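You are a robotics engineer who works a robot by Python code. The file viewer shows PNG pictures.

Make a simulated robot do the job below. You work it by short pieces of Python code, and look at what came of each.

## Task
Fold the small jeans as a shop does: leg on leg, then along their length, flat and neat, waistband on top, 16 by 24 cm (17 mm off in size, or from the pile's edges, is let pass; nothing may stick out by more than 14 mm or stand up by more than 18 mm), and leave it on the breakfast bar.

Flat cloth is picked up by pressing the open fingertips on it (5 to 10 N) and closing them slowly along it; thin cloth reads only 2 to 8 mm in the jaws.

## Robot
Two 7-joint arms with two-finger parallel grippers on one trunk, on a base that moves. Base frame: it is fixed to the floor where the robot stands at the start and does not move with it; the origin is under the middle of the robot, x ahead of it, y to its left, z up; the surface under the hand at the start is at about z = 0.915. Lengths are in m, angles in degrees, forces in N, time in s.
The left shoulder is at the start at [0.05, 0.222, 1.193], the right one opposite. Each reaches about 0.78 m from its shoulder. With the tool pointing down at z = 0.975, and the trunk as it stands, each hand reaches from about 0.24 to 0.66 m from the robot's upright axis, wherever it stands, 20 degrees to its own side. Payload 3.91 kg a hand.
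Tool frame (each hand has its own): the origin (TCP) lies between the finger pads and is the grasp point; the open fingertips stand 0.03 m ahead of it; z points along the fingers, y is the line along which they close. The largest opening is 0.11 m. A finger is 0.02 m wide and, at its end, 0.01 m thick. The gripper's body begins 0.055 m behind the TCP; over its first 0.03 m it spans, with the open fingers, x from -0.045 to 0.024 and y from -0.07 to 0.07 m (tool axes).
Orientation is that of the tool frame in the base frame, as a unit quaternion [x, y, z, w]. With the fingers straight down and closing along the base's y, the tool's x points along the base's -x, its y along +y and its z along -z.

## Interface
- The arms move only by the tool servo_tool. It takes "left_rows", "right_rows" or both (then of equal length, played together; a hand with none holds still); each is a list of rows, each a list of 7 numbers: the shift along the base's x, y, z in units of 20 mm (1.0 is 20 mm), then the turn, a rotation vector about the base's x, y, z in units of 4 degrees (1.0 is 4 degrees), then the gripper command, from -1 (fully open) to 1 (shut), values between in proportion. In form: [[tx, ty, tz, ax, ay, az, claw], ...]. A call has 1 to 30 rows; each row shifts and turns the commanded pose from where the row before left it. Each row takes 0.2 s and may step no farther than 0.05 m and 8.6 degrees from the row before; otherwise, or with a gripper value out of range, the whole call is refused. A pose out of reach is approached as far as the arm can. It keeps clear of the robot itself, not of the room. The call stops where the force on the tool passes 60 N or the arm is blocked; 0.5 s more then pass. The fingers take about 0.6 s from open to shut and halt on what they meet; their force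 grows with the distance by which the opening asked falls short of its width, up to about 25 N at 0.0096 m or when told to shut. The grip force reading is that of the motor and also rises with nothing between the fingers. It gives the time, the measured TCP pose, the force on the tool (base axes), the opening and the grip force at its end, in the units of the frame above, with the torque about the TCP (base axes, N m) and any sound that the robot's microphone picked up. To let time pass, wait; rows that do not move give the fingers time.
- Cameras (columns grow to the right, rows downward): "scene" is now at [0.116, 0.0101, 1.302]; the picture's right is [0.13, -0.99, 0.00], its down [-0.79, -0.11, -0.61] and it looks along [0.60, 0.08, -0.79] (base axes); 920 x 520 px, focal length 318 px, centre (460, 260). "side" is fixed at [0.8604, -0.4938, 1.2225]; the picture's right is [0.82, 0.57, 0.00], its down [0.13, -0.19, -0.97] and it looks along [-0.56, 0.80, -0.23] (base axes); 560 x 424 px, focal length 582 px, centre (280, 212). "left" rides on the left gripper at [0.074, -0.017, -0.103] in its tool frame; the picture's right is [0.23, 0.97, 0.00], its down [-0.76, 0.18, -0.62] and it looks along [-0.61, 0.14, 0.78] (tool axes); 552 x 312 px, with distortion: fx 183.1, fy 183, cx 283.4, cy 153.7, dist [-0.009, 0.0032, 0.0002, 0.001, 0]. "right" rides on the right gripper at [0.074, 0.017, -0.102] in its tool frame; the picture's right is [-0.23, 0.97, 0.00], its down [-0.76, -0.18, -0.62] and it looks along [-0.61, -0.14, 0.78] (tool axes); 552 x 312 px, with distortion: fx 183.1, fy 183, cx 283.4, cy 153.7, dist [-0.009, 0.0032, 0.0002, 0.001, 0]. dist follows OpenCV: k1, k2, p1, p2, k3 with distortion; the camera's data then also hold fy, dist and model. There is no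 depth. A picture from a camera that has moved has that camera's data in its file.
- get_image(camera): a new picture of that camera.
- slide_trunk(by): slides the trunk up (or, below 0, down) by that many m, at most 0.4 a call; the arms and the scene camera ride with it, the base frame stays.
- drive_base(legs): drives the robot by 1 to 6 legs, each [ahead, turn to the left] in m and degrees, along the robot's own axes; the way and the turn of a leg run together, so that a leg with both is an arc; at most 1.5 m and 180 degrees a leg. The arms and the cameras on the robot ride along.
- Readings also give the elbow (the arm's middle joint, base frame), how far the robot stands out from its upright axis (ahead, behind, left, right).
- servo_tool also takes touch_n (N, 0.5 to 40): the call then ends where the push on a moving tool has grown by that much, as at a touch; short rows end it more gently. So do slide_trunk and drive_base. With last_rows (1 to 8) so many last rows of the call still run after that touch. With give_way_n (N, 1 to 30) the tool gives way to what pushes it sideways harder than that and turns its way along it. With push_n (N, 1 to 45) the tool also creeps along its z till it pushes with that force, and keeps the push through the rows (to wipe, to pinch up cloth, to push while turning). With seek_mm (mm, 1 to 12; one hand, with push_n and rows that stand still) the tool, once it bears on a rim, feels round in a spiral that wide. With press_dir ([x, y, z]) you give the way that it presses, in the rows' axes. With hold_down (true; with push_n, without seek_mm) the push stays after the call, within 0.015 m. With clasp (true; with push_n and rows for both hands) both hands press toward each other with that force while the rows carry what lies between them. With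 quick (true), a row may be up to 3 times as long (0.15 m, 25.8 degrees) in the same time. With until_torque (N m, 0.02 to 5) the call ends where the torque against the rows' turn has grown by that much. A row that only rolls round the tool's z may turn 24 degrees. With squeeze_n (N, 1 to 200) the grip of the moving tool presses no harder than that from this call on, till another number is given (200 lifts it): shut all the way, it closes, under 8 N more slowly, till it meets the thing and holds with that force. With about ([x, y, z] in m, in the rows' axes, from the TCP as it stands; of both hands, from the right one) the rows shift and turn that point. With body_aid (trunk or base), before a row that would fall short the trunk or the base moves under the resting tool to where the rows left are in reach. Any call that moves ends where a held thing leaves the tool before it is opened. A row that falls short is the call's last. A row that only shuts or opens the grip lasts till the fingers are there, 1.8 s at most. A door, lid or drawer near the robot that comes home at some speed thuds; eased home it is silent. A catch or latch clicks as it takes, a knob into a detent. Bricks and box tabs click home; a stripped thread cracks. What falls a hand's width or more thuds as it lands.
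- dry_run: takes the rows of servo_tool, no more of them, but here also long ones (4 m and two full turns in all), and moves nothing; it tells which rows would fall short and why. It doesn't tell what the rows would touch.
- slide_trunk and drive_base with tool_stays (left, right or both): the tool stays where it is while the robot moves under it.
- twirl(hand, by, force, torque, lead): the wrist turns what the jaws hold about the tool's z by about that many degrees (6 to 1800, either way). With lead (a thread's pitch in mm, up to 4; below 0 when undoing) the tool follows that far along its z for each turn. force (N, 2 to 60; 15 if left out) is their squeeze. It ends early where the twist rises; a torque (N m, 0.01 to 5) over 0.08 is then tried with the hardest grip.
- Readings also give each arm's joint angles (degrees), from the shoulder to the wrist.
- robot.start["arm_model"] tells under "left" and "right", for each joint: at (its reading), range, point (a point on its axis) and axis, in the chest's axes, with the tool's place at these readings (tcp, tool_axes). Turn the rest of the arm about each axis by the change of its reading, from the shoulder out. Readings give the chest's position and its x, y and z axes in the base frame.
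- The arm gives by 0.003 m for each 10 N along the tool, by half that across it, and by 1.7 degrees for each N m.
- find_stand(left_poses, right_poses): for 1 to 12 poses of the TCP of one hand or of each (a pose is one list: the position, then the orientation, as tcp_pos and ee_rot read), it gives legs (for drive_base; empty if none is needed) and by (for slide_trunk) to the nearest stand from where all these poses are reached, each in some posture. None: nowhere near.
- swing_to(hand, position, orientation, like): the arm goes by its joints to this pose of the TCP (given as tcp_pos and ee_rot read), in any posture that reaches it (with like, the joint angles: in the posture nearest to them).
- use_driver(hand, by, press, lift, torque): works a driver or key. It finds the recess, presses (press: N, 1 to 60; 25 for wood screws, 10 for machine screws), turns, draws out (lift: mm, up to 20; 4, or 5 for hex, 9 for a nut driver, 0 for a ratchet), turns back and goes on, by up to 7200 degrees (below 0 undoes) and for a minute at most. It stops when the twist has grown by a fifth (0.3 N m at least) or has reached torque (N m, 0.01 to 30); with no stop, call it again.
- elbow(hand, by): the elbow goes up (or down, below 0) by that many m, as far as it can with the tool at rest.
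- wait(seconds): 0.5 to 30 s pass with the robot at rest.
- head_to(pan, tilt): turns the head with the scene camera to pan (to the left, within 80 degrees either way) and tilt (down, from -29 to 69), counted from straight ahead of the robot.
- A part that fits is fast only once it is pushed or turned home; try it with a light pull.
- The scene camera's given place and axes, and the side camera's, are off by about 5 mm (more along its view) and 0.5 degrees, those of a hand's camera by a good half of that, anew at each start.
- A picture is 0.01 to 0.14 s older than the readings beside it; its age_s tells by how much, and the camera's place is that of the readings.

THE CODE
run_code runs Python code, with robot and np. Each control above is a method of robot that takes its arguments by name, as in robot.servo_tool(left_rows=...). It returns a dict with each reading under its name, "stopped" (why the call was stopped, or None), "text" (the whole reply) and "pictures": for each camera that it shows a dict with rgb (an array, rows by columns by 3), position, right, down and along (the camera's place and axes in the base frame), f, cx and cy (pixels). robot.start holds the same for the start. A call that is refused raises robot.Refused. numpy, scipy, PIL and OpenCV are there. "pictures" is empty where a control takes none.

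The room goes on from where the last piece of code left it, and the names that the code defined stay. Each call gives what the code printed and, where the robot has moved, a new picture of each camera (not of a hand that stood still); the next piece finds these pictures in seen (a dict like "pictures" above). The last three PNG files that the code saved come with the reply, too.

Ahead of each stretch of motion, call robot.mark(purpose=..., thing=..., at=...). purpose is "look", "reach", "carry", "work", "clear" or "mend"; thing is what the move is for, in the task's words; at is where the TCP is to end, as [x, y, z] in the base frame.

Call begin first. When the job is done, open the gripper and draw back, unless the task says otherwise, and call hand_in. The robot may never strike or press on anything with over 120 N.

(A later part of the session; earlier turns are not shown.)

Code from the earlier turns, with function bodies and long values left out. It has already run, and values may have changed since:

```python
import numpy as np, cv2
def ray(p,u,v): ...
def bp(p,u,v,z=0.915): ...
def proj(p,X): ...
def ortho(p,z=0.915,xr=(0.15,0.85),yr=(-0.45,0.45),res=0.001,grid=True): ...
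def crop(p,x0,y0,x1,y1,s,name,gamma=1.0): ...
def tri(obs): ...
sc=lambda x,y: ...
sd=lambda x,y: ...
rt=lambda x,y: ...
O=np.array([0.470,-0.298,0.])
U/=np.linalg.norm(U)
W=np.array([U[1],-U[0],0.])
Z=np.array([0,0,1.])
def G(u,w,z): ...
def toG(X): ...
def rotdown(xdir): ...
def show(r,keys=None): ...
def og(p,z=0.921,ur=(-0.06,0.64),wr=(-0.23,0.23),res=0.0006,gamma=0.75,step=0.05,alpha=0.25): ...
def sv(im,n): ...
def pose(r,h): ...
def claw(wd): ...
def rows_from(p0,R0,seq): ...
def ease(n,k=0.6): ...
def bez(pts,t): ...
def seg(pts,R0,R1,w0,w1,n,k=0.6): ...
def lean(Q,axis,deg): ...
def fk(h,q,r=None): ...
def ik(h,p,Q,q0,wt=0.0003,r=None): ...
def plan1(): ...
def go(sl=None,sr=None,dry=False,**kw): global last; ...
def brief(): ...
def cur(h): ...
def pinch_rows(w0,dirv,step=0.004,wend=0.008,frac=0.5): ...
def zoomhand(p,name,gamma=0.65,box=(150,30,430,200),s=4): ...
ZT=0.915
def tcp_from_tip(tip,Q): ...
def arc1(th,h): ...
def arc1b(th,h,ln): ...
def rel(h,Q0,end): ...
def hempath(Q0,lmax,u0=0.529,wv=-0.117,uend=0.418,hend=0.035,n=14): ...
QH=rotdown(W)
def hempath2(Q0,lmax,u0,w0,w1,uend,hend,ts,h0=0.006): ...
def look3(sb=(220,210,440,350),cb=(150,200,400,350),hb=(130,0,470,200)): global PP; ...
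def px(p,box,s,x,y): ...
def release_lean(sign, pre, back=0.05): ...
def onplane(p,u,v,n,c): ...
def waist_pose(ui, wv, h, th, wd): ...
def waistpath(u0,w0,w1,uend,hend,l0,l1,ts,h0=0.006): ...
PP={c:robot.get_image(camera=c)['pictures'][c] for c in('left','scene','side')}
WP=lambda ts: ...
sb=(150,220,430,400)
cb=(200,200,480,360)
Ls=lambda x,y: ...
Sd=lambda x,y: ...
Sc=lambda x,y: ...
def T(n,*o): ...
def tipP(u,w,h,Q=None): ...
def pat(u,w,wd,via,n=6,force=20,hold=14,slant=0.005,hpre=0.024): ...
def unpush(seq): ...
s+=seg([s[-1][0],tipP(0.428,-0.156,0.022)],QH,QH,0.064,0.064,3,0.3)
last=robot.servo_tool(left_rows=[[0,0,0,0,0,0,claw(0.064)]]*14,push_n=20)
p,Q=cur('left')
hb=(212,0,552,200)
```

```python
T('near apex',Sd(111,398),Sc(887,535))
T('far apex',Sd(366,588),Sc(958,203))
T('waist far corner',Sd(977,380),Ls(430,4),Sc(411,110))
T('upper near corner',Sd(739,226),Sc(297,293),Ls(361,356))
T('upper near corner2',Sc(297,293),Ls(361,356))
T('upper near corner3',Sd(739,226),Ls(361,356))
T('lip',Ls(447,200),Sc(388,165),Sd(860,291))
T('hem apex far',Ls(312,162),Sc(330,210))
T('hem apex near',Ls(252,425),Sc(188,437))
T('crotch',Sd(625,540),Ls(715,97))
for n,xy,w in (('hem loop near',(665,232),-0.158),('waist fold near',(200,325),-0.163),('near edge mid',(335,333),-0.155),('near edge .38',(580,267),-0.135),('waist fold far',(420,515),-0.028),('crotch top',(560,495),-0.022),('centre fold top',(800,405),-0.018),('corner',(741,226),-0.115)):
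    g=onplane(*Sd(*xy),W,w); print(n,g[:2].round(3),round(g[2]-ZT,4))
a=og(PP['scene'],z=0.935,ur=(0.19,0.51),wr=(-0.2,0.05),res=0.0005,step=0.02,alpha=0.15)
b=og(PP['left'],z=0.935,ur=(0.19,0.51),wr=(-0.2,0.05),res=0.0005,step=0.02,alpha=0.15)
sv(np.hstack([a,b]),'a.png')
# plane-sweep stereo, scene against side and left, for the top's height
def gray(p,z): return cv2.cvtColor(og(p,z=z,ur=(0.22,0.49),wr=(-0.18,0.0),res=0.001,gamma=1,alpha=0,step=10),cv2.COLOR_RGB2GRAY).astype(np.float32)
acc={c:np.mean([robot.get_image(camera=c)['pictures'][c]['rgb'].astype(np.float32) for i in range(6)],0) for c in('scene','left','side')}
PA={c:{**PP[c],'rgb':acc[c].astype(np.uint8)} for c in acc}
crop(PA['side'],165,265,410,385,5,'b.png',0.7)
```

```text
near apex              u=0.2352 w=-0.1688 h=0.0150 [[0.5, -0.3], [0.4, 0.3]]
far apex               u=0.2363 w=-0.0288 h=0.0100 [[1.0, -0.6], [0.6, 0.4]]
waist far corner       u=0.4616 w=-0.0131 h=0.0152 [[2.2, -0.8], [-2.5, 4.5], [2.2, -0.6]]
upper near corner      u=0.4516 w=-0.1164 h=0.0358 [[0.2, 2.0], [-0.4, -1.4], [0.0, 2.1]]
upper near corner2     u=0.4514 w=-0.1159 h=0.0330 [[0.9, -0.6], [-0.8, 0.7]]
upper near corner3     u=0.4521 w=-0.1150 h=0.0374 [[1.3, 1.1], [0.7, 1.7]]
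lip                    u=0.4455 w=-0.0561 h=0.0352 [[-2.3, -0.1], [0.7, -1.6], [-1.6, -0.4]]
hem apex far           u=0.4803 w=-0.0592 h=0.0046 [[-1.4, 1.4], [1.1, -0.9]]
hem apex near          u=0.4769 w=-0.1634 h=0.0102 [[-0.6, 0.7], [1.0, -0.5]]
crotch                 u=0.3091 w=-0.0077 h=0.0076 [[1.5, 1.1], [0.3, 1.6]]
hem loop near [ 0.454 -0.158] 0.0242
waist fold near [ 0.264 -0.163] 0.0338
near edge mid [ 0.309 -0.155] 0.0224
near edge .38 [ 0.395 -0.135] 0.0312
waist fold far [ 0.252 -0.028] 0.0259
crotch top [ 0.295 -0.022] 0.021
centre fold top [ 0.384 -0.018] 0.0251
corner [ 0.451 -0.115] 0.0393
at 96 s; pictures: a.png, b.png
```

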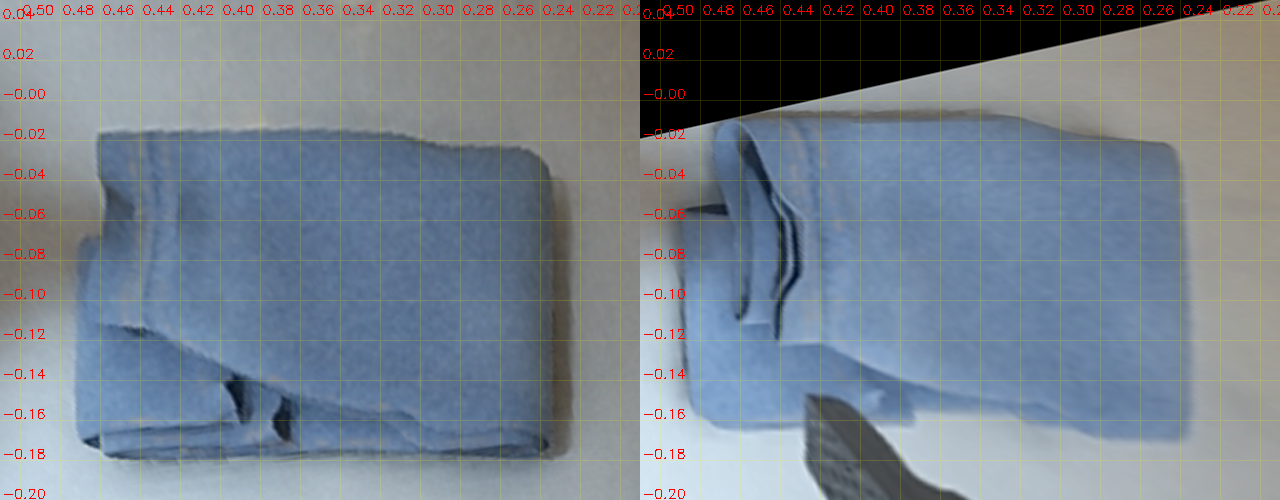

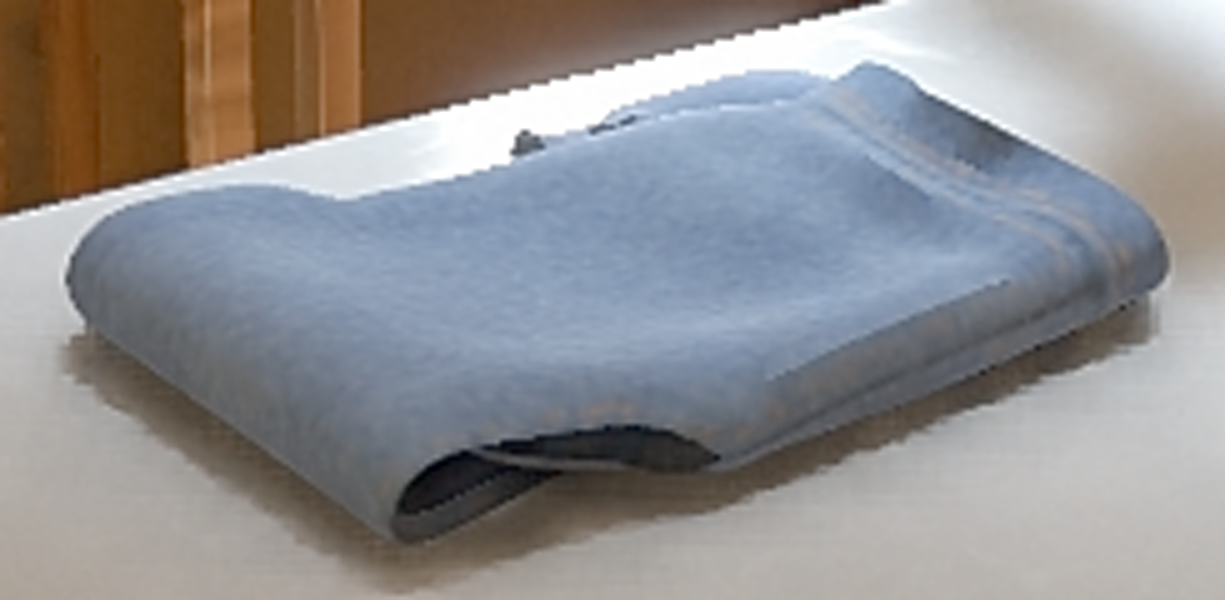

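```python
from scipy.ndimage import gaussian_filter as gf
def warp(c,z,du=0,dw=0,res=0.001):
    p=PP[c]; ws=np.arange(0.0,-0.18,-res); us=np.arange(0.49,0.225,-res)
    WW,UU=np.meshgrid(ws+dw,us+du,indexing='ij'); uv,_=proj(p,O+UU[...,None]*U+WW[...,None]*W+z*Z)
    g=np.log(acc[c].mean(-1)+5).astype(np.float32)
    return cv2.remap(g,uv[...,0].astype(np.float32),uv[...,1].astype(np.float32),cv2.INTER_CUBIC)
def hp_(a): return gf(a,1.5)-gf(a,7)
hs=np.arange(0.004,0.046,0.001)
def sweep(c1,c2,o1=(0,0),o2=(0,0),sig=11):
    out=[]
    for h in hs:
        a=np.clip(hp_(warp(c1,ZT+h,*o1)),-.03,.03);b=np.clip(hp_(warp(c2,ZT+h,*o2)),-.03,.03)
        out.append(gf(a*b,sig)/np.sqrt(gf(a*a,sig)*gf(b*b,sig)))
    return np.array(out)
C1=sweep('scene','left',(-0.001,-0.005),(0,0.001)); C2=sweep('scene','side',(-0.001,-0.005))
np.set_printoptions(linewidth=200)
for C in(C1,C2,(C1+C2)/2):
    H=hs[C.argmax(0)]*1000; Qc=C.max(0)
    print('u:',np.round(0.49-np.arange(30,250,20)/1000,2))
    for r_ in range(25,160,20): print(-r_/1000,' '.join(f"{H[r_,c]:3.0f}({Qc[r_,c]:.1f})" for c in range(30,250,20)))
sv(np.hstack([np.clip(128+3000*hp_(warp(c,ZT+0.022)),0,255).astype(np.uint8) for c in('scene','left','side')]),'a.png')
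```

```text
u: [0.46 0.44 0.42 0.4  0.38 0.36 0.34 0.32 0.3  0.28 0.26]
-0.025  41(0.5)  42(0.5)  45(0.5)  43(0.5)  41(0.3)  11(0.1)  12(0.4)  22(0.6)  21(0.8)  22(0.8)  22(0.7)
-0.045  25(0.4)  26(0.5)  27(0.5)  22(0.4)  19(0.5)  18(0.5)  19(0.5)  20(0.6)  24(0.6)  26(0.6)  30(0.3)
-0.065   5(0.4)  29(0.5)  29(0.5)  42(0.3)  23(0.5)  17(0.7)  17(0.7)  18(0.6)  21(0.5)  21(0.2)  31(0.4)
-0.085  28(0.4)  30(0.5)  31(0.7)  31(0.4)  24(0.5)  18(0.5)  17(0.6)  18(0.6)  20(0.4)  22(0.3)  34(0.4)
-0.105  26(0.3)  33(0.5)  32(0.8)  30(0.8)  28(0.5)  24(0.5)  18(0.6)  18(0.6)  19(0.4)  24(0.6)  16(0.5)
-0.125  23(0.4)  34(0.4)  33(0.7)  31(0.8)  30(0.7)  23(0.7)  20(0.6)  19(0.6)  21(0.4)  25(0.4)  41(0.4)
-0.145   6(0.3)  14(0.3)  15(0.3)  26(0.4)  26(0.4)  21(0.5)  20(0.7)  21(0.7)  45(0.4)  37(0.4)  36(0.4)
u: [0.46 0.44 0.42 0.4  0.38 0.36 0.34 0.32 0.3  0.28 0.26]
-0.025  17(0.4)  16(0.3)  41(0.3)  15(0.4)  35(0.3)  14(0.4)  35(0.6)  37(0.6)  38(0.6)  39(0.6)  30(0.5)
-0.045  34(0.5)  28(0.4)  27(0.6)  23(0.6)  21(0.3)  19(0.3)  19(0.5)  20(0.5)  26(0.3)  29(0.4)  19(0.5)
-0.065  40(0.6)  39(0.5)  30(0.6)  25(0.6)  19(0.5)  19(0.5)  19(0.4)  20(0.4)  36(0.2)  12(0.3)  18(0.5)
-0.085  11(0.4)  30(0.4)  32(0.7)  32(0.6)  27(0.5)  25(0.3)  32(0.3)  32(0.3)  25(0.1)  25(0.4)  39(0.5)
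-0.105  30(0.4)  30(0.4)  34(0.6)  34(0.5)  31(0.4)  37(0.3)  22(0.3)  22(0.3)  38(0.2)  26(0.5)  35(0.7)
-0.125  43(0.5)  34(0.3)  34(0.5)  33(0.5)  43(0.4)  28(0.5)  28(0.5)  28(0.4)  27(0.3)  26(0.4)  31(0.6)
-0.145  37(0.2)   5(0.3)  33(0.4)  34(0.5)  45(0.2)  40(0.4)  11(0.4)  28(0.6)  28(0.4)  12(0.3)  22(0.4)
u: [0.46 0.44 0.42 0.4  0.38 0.36 0.34 0.32 0.3  0.28 0.26]
-0.025  22(0.3)  42(0.3)  41(0.3)  15(0.4)  14(0.2)  14(0.2)  14(0.3)  14(0.2)  25(0.5)  17(0.6)  19(0.5)
-0.045  42(0.4)  27(0.4)  27(0.6)  22(0.5)  20(0.4)  18(0.4)  19(0.5)  20(0.5)  26(0.4)  28(0.5)  30(0.3)
-0.065  30(0.2)  29(0.5)  29(0.6)  26(0.4)  22(0.5)  18(0.5)  17(0.4)  19(0.4)  21(0.3)  25(0.2)  31(0.3)
-0.085  28(0.3)  30(0.4)  31(0.6)  31(0.5)  26(0.4)  17(0.4)  17(0.3)  19(0.3)  21(0.2)  24(0.3)  34(0.4)
-0.105  29(0.3)  33(0.4)  33(0.6)  32(0.5)  29(0.5)  24(0.3)  18(0.2)  18(0.2)  22(0.2)  25(0.6)  35(0.5)
-0.125  45(0.3)  34(0.4)  34(0.6)  33(0.6)  30(0.5)  28(0.5)  27(0.4)  27(0.4)  22(0.3)  26(0.4)  32(0.4)
-0.145   6(0.2)  31(0.3)  33(0.2)  34(0.3)  29(0.3)  26(0.3)  19(0.4)  20(0.3)  38(0.2)  36(0.3)  34(0.2)
at 96 s; pictures: a.png
```

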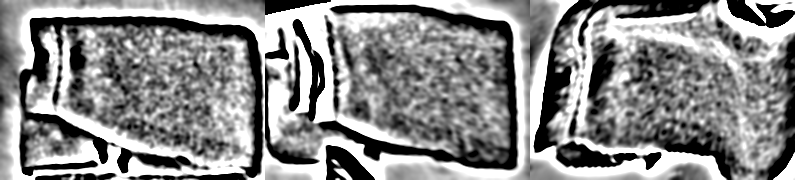

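```python
robot.mark(purpose="work",thing="small jeans",at=list(tipP(0.419,-0.111,0.016)))
p,Q=cur('left')
s=seg([p,tipP(0.42,-0.111,0.10),tipP(0.418,-0.111,0.048)],Q,QH,0.064,0.042,7,0.3)
s+=seg([s[-1][0],tipP(0.419,-0.111,0.024)],QH,QH,0.042,0.042,3,0.3)
go(s)
last=robot.servo_tool(left_rows=[[0,0,0,0,0,0,claw(0.042)]]*20,push_n=20); brief()
Qe=lean(QH,W,-20)
robot.mark(purpose="clear",thing="small jeans",at=list(G(0.56,-0.11,1.10)))
p,Q=cur('left')
s=seg([p,tipP(0.419,-0.111,0.055)],Q,QH,0.042,0.042,3,0.0)
s+=seg([s[-1][0],tipP(0.43,-0.111,0.13),G(0.56,-0.11,1.10)],QH,Qe,0.042,0.11,8,0.4)
s=unpush(s)
pr,Qr=cur('right')
go(s,[(pr,Qr,-1.0)]*len(s))
look3(sb=sb,cb=cb,hb=hb)
```

```text
t 98.9 stopped None
  left [ 0.4186 -0.1116  0.9682] F [-0.6, 0.1, 0.4] wd 0.0419 gf 0.3
  right [-0.2097 -0.1102  1.0996] F [0.3, -1.0, -1.7] wd 0.0454 gf 0.0
t 103.2 stopped None
  left [ 0.418  -0.1117  0.9593] F [-1.9, 1.0, 18.7] wd 0.0419 gf 0.1
  right [-0.2103 -0.1112  1.0997] F [0.4, -0.9, -1.6] wd 0.0454 gf 0.1
t 105.9 stopped None
  left [ 0.5613 -0.1101  1.0976] F [-0.3, -0.1, -0.3] wd 0.1098 gf 0.0
  right [-0.2091 -0.1105  1.0996] F [-0.9, -0.7, -0.8] wd 0.1098 gf 0.0
at 106 s; pictures: scene, right, left, side, left.png, a.png, b.png
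```

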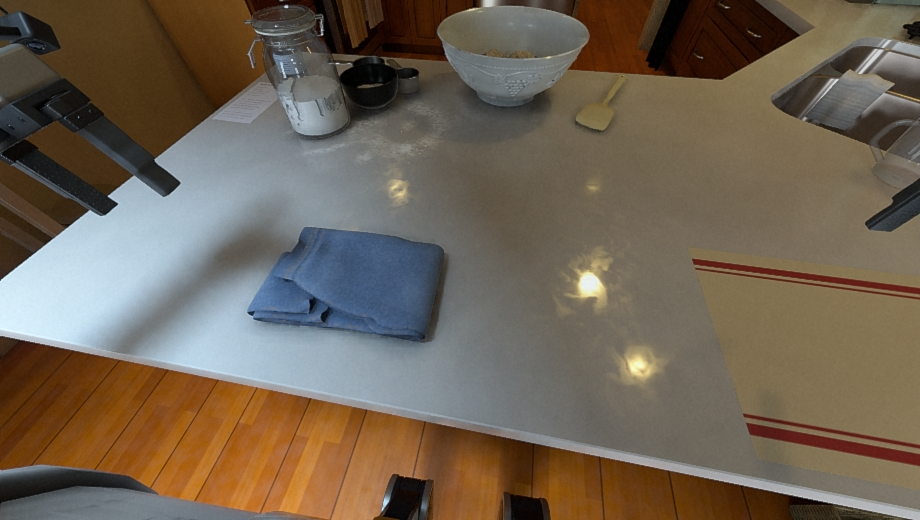

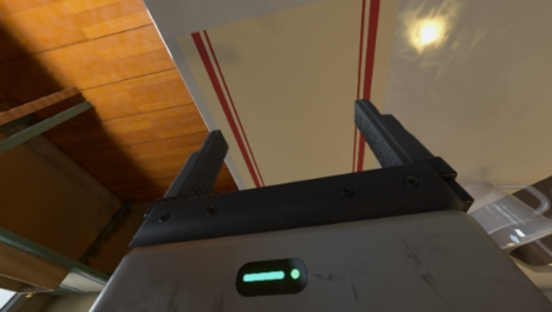

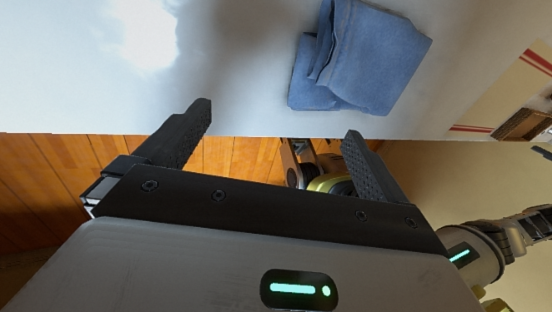

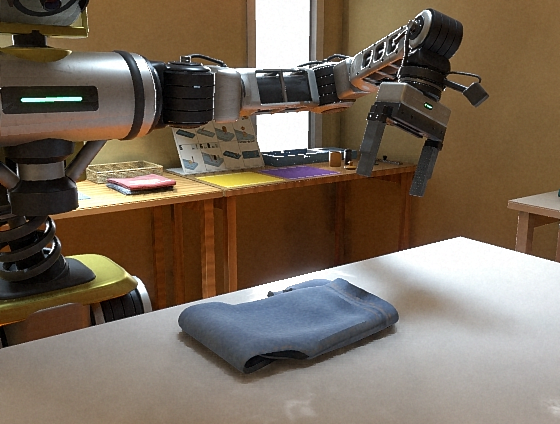

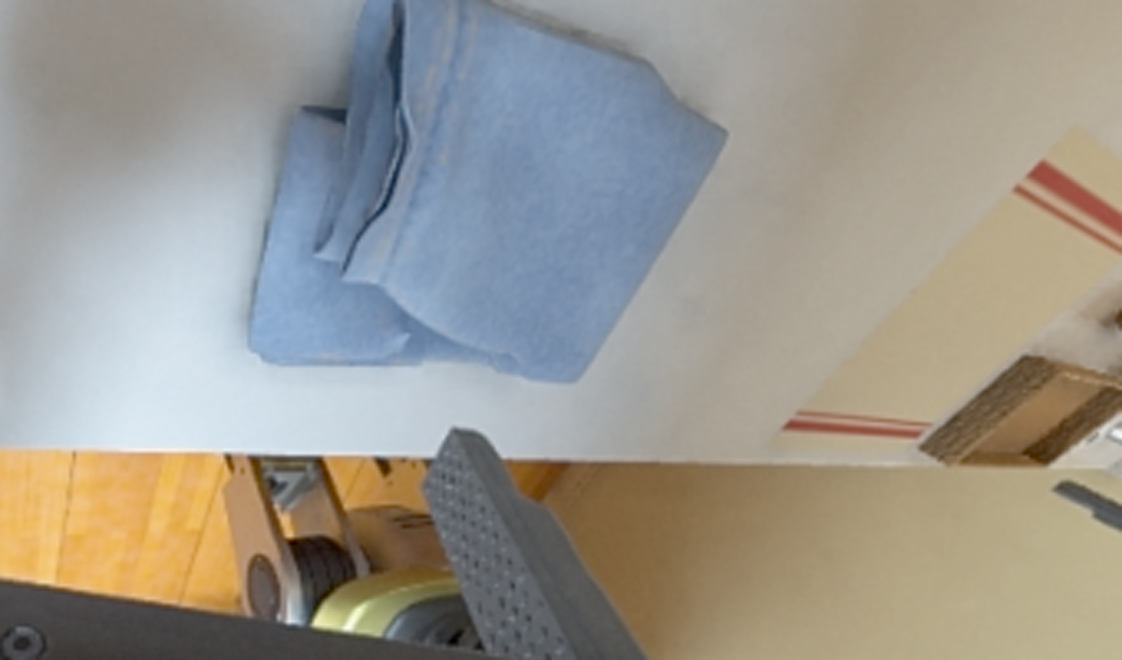

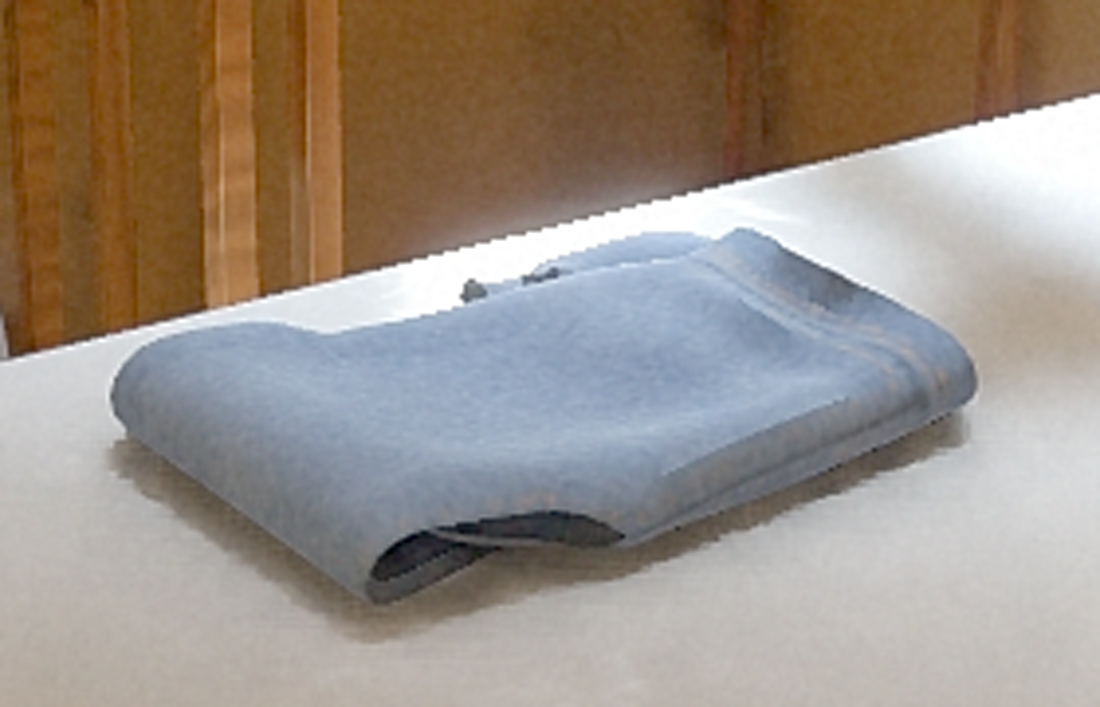

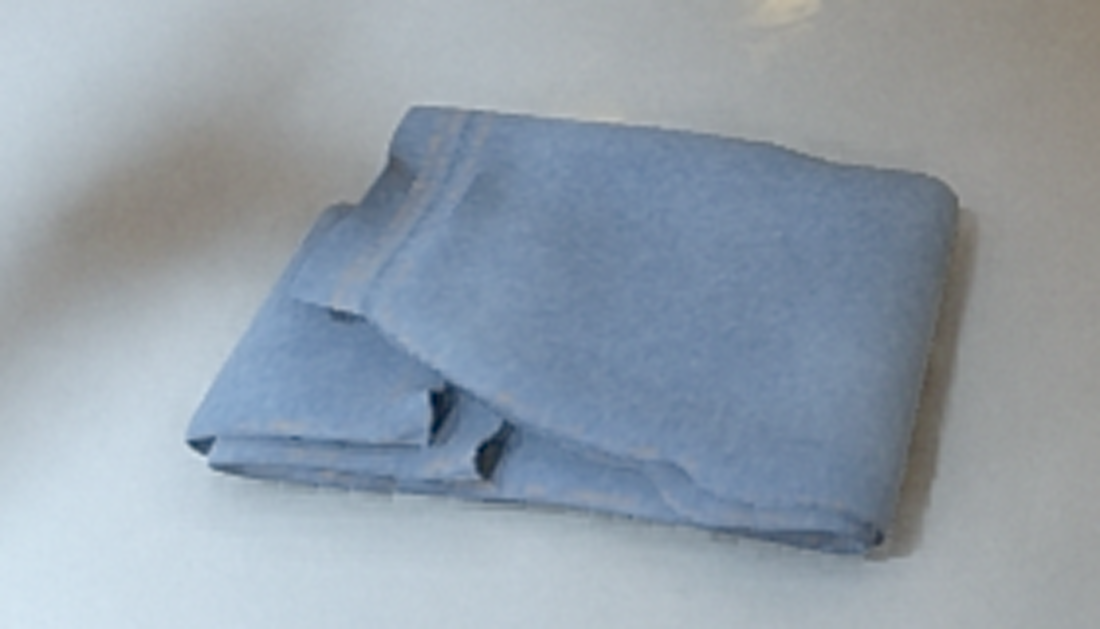

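Request:
hand_in()

```text
Handed in.
```

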